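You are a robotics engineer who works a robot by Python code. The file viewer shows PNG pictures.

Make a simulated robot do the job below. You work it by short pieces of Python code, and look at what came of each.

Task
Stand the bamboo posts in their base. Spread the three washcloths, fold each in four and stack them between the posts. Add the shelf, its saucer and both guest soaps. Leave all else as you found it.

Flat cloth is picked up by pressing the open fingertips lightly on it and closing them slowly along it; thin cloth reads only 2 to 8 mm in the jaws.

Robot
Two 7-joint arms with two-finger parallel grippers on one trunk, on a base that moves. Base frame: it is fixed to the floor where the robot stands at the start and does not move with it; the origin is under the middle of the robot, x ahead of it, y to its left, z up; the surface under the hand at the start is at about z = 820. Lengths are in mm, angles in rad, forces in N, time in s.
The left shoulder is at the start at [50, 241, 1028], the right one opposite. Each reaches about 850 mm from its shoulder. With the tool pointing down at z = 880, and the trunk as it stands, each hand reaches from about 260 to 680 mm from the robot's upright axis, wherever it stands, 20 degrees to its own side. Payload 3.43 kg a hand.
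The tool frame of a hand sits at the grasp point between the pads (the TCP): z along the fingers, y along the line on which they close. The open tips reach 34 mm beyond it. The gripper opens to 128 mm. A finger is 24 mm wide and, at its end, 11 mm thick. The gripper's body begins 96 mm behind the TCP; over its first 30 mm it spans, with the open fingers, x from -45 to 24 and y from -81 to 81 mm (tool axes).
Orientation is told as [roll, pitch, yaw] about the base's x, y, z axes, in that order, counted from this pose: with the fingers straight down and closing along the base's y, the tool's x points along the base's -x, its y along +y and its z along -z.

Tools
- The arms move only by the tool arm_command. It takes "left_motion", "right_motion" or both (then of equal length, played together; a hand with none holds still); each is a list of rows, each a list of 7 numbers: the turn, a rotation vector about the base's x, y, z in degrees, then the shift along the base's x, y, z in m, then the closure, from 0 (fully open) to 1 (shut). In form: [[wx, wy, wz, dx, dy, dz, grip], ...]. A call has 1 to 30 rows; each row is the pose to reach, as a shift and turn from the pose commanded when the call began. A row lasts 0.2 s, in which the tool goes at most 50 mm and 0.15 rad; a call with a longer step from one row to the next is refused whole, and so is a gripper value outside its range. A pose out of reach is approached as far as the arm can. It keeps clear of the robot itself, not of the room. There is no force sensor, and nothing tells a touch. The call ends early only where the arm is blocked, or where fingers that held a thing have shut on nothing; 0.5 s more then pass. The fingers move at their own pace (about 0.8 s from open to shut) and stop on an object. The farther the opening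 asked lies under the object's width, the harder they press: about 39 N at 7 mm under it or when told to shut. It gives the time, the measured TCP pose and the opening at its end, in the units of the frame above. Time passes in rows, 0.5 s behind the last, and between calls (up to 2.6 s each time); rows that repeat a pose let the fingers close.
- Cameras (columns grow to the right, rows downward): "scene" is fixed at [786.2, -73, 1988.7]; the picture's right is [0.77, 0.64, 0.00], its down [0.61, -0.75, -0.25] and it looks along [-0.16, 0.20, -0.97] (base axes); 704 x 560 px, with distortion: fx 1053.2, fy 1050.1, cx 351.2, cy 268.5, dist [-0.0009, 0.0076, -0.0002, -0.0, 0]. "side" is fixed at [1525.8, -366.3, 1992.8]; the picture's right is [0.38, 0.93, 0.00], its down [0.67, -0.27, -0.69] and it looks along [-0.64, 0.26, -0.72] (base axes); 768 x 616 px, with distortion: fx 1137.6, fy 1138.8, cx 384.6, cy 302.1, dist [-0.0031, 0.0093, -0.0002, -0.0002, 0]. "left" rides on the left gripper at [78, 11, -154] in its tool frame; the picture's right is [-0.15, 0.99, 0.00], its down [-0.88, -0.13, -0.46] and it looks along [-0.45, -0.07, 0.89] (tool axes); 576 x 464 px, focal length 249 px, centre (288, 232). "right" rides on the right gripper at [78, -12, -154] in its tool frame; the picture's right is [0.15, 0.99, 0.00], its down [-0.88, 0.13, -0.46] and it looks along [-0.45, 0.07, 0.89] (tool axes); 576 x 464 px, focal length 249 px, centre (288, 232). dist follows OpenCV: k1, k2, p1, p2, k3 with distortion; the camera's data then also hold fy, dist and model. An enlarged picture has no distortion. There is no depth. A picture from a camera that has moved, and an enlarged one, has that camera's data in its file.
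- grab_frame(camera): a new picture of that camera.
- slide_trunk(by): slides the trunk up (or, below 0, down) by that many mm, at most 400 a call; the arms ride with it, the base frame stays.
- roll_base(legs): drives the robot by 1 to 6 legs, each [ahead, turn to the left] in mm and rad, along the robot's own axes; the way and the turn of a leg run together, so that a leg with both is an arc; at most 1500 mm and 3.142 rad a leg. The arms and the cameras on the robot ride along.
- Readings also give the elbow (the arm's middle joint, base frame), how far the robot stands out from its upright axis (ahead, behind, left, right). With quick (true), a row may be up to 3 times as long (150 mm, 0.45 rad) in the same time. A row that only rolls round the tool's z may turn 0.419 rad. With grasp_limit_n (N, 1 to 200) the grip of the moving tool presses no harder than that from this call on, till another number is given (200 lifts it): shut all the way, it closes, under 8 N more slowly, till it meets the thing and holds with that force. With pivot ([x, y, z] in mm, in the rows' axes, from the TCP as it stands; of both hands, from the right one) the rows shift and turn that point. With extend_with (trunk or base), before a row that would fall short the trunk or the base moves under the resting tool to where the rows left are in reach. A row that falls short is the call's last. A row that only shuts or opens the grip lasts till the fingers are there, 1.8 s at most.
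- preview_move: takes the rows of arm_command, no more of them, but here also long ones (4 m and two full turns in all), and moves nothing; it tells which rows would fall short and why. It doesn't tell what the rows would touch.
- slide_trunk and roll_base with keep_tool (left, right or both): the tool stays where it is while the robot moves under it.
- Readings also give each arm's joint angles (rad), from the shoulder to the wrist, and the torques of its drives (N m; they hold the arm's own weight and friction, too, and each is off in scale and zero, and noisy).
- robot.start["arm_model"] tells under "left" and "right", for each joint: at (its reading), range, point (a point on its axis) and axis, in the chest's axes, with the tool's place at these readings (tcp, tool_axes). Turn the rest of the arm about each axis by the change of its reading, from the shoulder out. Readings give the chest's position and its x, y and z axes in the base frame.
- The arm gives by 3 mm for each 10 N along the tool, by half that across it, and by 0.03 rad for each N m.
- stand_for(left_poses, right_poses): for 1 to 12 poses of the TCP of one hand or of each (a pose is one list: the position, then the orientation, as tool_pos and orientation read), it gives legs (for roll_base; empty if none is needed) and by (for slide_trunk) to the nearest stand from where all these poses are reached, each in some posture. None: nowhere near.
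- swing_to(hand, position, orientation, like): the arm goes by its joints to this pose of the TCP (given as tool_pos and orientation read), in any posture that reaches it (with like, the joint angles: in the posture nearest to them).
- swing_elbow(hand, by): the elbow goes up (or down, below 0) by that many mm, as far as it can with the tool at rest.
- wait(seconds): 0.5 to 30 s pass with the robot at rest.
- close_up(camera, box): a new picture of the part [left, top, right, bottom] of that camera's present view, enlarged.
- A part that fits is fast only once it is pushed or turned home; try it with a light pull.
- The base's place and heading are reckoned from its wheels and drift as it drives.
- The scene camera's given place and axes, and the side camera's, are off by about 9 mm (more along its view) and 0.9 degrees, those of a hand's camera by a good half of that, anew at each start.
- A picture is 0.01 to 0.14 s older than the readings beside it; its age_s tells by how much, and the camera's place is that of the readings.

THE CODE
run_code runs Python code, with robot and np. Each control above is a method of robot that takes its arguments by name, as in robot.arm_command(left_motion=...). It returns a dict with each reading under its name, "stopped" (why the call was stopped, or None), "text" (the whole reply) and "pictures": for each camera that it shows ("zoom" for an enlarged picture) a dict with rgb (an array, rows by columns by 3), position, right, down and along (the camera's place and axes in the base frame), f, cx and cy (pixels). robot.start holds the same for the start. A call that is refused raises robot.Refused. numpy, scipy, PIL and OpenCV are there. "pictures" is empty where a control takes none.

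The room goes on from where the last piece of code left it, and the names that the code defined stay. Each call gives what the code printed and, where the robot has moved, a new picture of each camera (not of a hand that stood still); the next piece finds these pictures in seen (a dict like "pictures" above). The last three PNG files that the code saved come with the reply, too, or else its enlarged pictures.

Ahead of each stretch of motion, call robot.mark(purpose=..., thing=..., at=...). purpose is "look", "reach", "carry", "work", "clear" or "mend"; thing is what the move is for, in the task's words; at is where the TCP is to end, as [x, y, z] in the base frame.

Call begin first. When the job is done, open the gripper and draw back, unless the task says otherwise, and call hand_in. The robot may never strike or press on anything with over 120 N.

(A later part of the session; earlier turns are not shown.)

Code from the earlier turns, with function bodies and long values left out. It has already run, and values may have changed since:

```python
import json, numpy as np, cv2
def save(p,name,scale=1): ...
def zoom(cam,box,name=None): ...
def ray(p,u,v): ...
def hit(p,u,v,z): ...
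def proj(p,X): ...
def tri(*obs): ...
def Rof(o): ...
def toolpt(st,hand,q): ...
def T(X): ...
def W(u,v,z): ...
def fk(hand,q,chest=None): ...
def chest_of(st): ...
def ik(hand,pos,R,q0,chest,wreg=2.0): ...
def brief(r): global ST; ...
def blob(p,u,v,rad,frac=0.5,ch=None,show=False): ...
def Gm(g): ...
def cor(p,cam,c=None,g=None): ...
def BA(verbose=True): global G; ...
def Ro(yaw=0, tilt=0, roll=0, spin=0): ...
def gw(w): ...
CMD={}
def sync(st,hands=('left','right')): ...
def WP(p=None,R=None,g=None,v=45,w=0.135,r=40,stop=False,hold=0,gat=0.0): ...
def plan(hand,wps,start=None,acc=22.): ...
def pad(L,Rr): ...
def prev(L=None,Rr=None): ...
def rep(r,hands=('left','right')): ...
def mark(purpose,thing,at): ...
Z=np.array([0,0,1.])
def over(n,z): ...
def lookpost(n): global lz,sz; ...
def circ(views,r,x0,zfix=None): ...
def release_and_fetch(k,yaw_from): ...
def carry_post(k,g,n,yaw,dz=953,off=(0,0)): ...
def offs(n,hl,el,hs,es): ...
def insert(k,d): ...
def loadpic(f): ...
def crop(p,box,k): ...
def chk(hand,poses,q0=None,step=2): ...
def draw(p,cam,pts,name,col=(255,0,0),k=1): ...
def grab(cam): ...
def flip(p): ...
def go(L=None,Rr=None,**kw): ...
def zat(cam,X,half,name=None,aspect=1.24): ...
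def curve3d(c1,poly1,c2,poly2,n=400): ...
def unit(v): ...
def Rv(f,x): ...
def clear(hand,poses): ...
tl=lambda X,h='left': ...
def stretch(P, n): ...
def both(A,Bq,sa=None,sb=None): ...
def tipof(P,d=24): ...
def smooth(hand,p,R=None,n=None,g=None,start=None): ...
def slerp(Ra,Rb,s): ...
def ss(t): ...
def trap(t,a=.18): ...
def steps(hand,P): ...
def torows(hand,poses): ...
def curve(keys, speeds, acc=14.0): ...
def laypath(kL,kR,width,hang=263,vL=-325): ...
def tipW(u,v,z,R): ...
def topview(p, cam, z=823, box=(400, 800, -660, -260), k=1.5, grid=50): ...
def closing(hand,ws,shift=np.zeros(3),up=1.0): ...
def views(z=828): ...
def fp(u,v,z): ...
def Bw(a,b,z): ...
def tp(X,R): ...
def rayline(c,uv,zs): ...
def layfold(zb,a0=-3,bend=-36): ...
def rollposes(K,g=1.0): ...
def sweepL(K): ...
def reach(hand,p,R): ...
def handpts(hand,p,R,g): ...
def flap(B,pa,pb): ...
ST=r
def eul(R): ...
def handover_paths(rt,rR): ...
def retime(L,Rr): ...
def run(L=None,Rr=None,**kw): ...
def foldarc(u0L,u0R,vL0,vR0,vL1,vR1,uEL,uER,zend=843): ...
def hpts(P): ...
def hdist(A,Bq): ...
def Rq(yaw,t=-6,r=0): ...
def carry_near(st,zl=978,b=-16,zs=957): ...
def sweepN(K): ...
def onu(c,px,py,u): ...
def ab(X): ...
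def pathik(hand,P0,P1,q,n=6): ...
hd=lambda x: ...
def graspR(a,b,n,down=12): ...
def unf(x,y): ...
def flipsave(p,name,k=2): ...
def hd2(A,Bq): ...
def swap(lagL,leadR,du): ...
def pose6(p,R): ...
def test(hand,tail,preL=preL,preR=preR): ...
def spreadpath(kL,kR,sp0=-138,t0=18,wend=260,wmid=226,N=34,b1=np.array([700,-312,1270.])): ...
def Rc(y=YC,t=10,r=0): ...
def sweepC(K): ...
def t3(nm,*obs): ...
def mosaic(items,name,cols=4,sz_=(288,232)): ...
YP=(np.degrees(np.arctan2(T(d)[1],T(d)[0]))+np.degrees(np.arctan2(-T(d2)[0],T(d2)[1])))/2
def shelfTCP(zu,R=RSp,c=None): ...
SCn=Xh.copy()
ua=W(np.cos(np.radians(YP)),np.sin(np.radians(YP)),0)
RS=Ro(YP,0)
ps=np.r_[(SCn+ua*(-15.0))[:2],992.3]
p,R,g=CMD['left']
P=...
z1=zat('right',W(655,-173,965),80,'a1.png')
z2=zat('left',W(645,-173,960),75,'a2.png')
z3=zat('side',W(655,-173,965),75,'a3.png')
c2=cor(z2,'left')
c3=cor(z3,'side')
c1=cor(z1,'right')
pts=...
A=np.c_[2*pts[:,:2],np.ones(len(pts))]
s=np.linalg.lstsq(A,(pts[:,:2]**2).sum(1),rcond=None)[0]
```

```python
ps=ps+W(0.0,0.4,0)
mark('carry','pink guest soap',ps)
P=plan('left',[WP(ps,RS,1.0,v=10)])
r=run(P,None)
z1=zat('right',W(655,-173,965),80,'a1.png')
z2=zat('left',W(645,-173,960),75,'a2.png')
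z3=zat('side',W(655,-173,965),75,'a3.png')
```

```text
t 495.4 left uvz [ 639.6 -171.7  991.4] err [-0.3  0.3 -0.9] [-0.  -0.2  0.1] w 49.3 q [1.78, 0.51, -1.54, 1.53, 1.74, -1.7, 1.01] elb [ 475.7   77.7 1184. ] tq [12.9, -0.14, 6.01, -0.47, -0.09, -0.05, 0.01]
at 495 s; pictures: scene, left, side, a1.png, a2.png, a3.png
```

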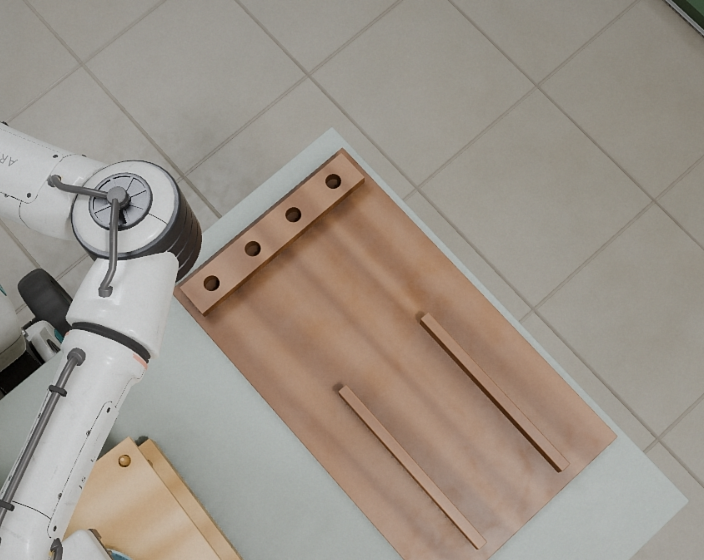

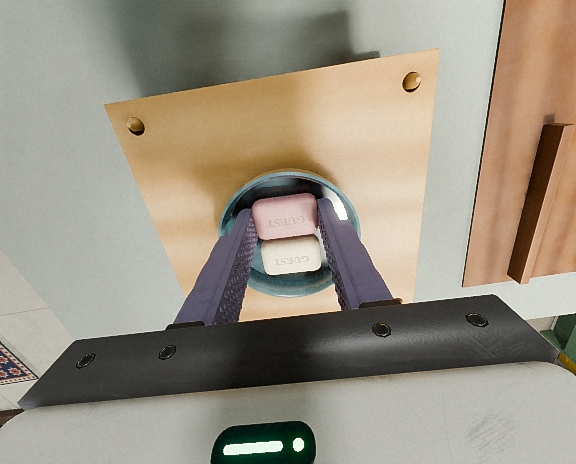

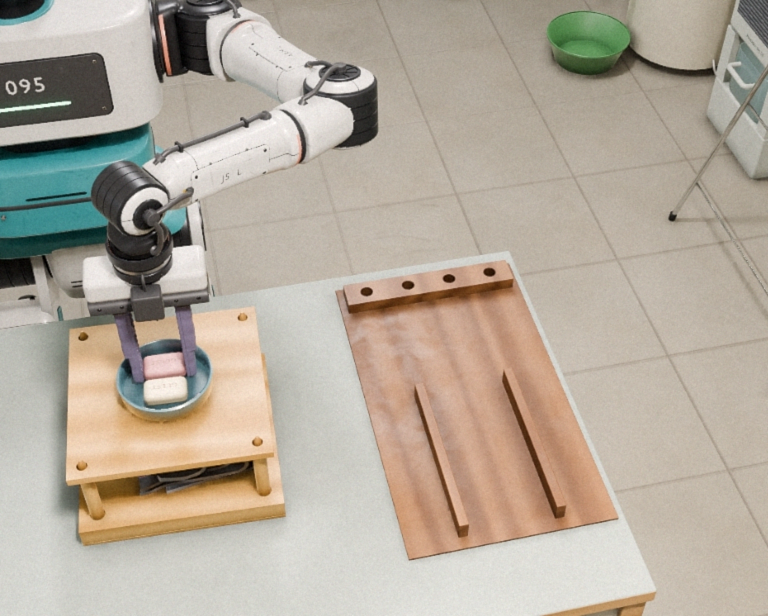

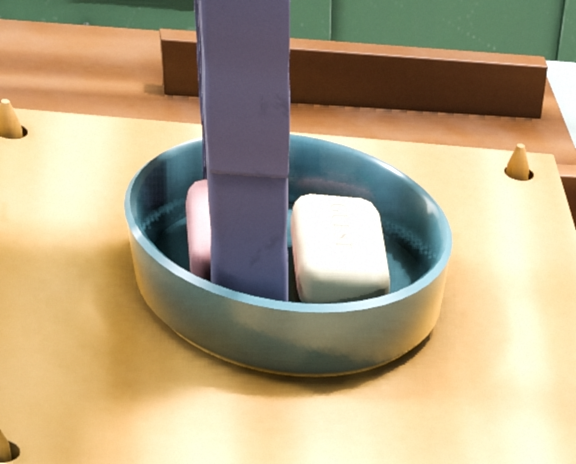

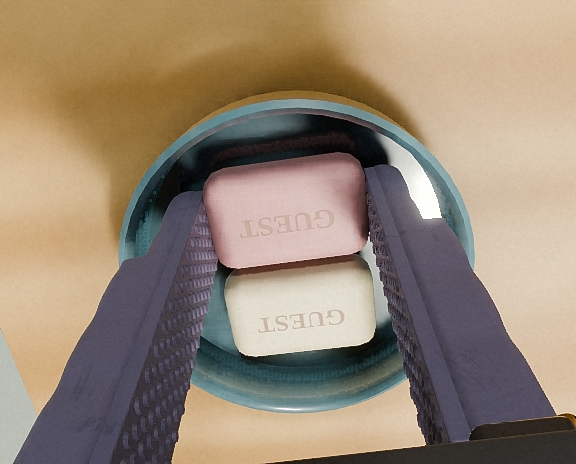

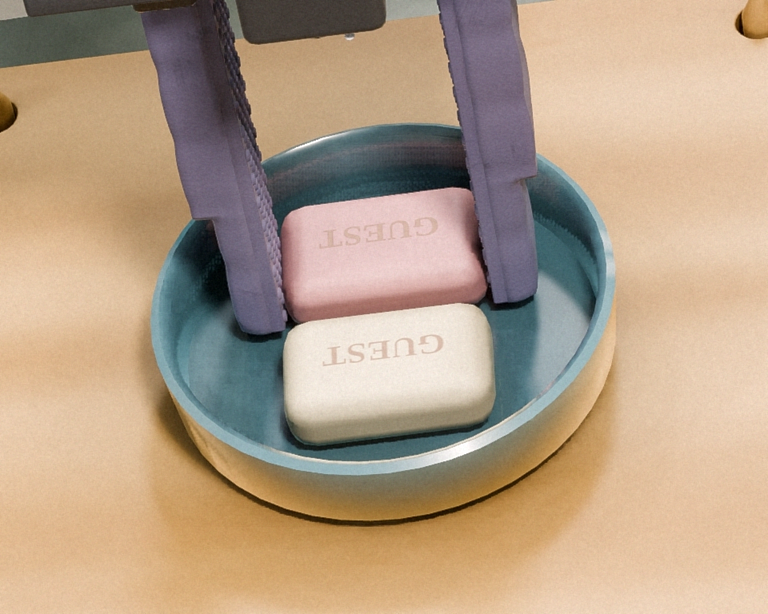

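```python
p,R,g=CMD['left']
RE=Ro(YP,10,roll=-28)
pe=W(600,150,1020)
P=plan('left',[WP(p+Z*58,R,gw(55.5),v=28,r=25),WP(W(620,-10,1060),R,gw(100),gat=0.3,r=60),WP(pe,RE,gw(100))],start=(p,R,gw(55.5)))
for q in P: print(T(q[0]),round(128*(1-q[2]),1))
chk('left',P); pv=prev(P)
```

```text
[ 639.9 -171.9 1008.4] 55.5
[ 639.8 -170.7 1035.4] 55.5
[ 636.9 -147.1 1051.8] 55.5
[ 631.6 -104.2 1054.4] 100.0
[ 626.3  -61.  1056.9] 100.0
[ 620.9  -17.8 1056.1] 100.0
[ 615.8   23.4 1050.8] 100.0
[ 610.8   63.8 1041.5] 100.0
[ 605.7  104.2 1031.4] 100.0
[ 601.7  136.7 1023.3] 100.0
[ 600.  150. 1020.] 100.0
left ik worst 0.0 q [1.72, 1.38, -1.44, 1.39, 2.04, -1.68, 0.03] elbow [ 280.8  249.  1141.2]
11 rows: every row is in reach
at 495 s; pictures: scene, side
```

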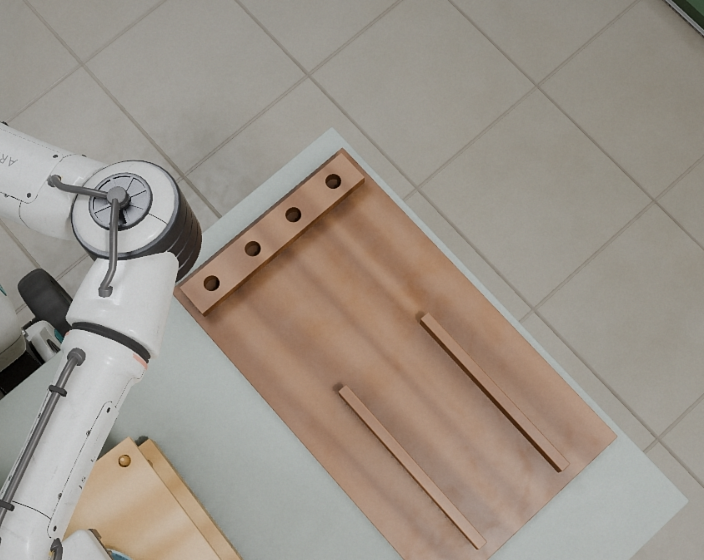

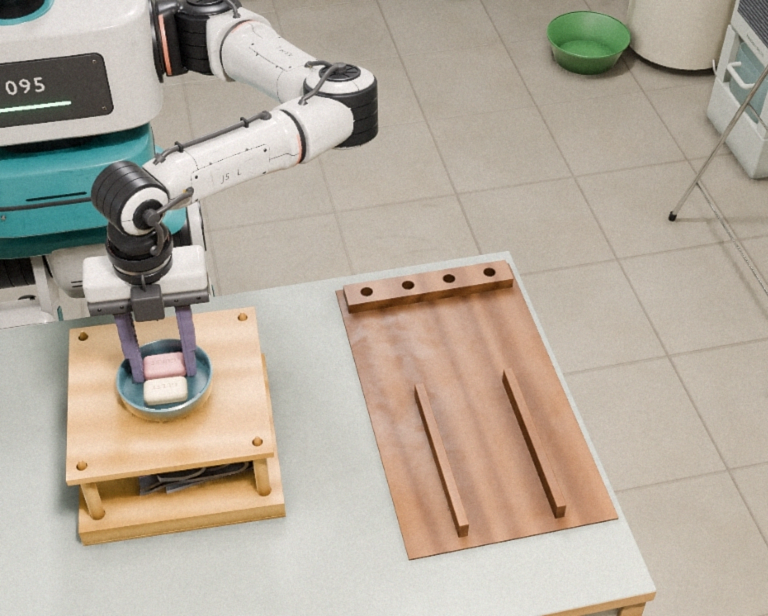

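```python
mark('clear','pink guest soap',pe)
run([(p,R,gw(55.5))],None)
r=run(P,None)
z1=zat('right',W(655,-173,905),170,'a1.png')
z2=zat('left',W(655,-173,895),170,'a2.png')
z3=zat('side',W(665,-173,905),175,'a3.png')
```

```text
t 496.1 left uvz [ 639.6 -171.6  991.3] err [-0.4  0.4 -1. ] [-0.  -0.2  0.1] w 55.3 q [1.78, 0.51, -1.54, 1.53, 1.74, -1.7, 1.01] elb [ 475.7   77.7 1184. ] tq [13.24, -0.39, 5.98, -0.64, -0.03, -0.11, 0.01]
t 498.9 left uvz [ 599.8  150.5 1019.4] err [-0.2  0.5 -0.6] [-0.2 -0.2  0.1] w 100.0 q [1.67, 1.38, -1.38, 1.39, 2.04, -1.68, 0.03] elb [ 279.8  249.7 1139. ] tq [8.31, -1.93, 5.95, 0.55, 0.41, 0.01, 0.06]
at 499 s; pictures: scene, left, side, a1.png, a2.png, a3.png
```

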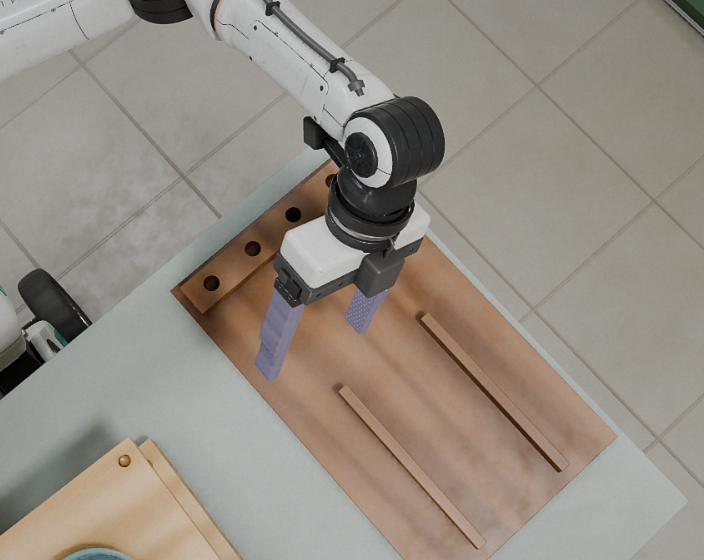

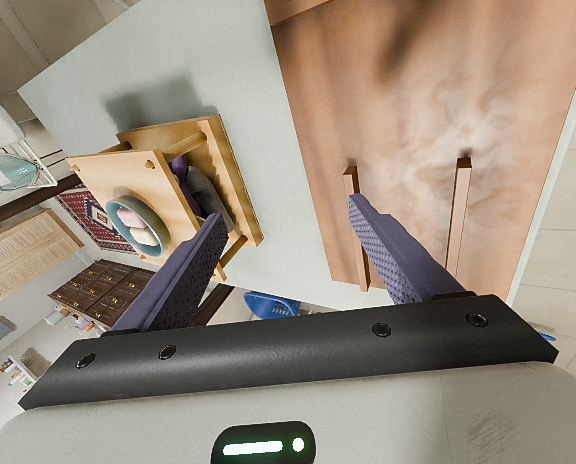

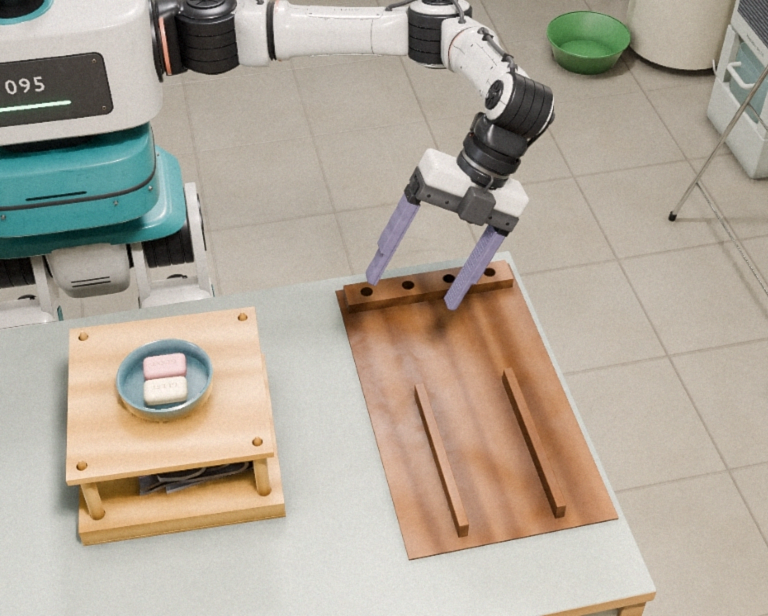

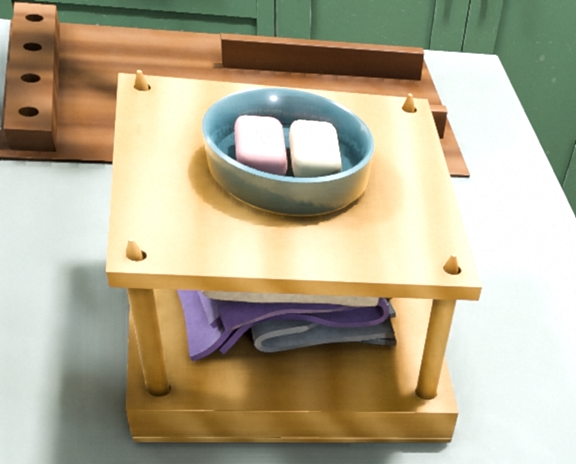

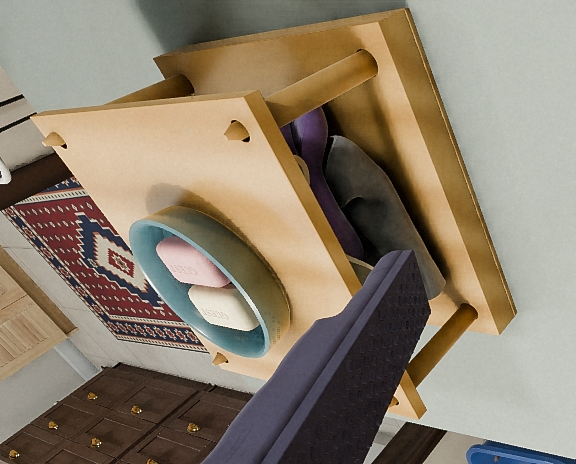

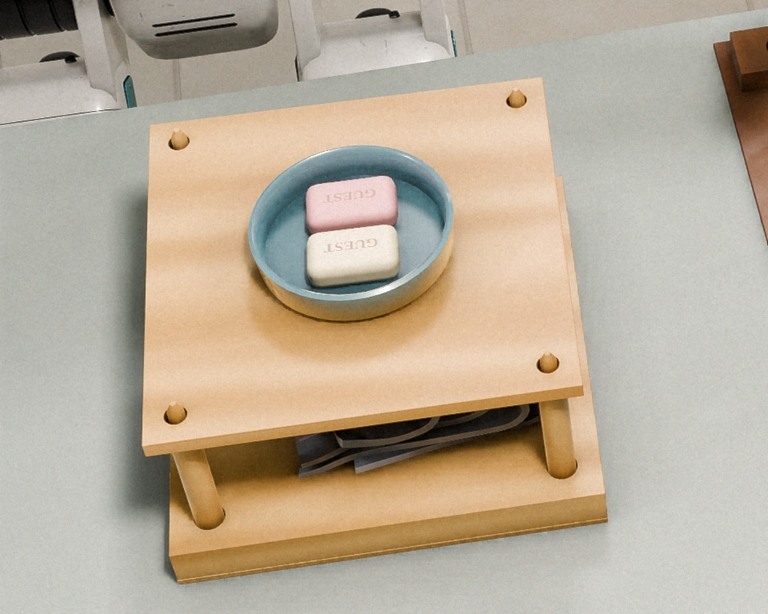

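```python
z1=zat('right',W(655,-230,865),95,'a1.png')
z2=zat('left',W(655,-110,860),110,'a2.png')
z3=zat('side',W(740,-165,860),110,'a3.png')
print(ST.get('right_opening'),ST.get('left_opening'),[k for k in ST.keys()])
```

```text
None None ['stopped', 'text', 't', 'left_tool_pos', 'left_orientation', 'left_gripper_width', 'left_joint angles', 'left_joint torques', 'left_elbow', 'right_tool_pos', 'right_orientation', 'right_gripper_width', 'right_joint angles', 'right_joint torques', 'right_elbow', "left joints allow a turn about the tool's z of", 'trunk travel left (down, up)', 'robot x, y, heading', 'stands out', 'chest position', 'chest axes', 'pictures']
at 499 s; pictures: a1.png, a2.png, a3.png
```

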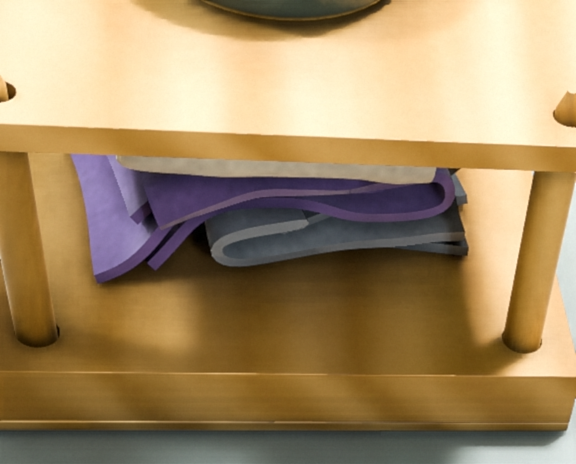

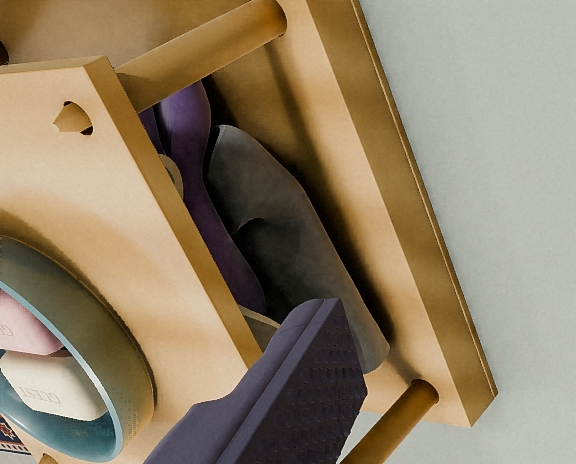

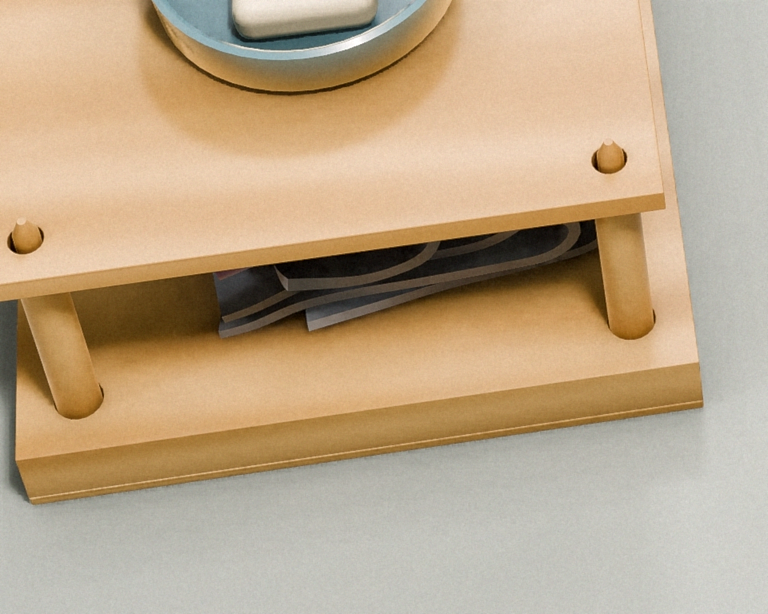

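Request:
hand_in()

```text
Handed in.
```

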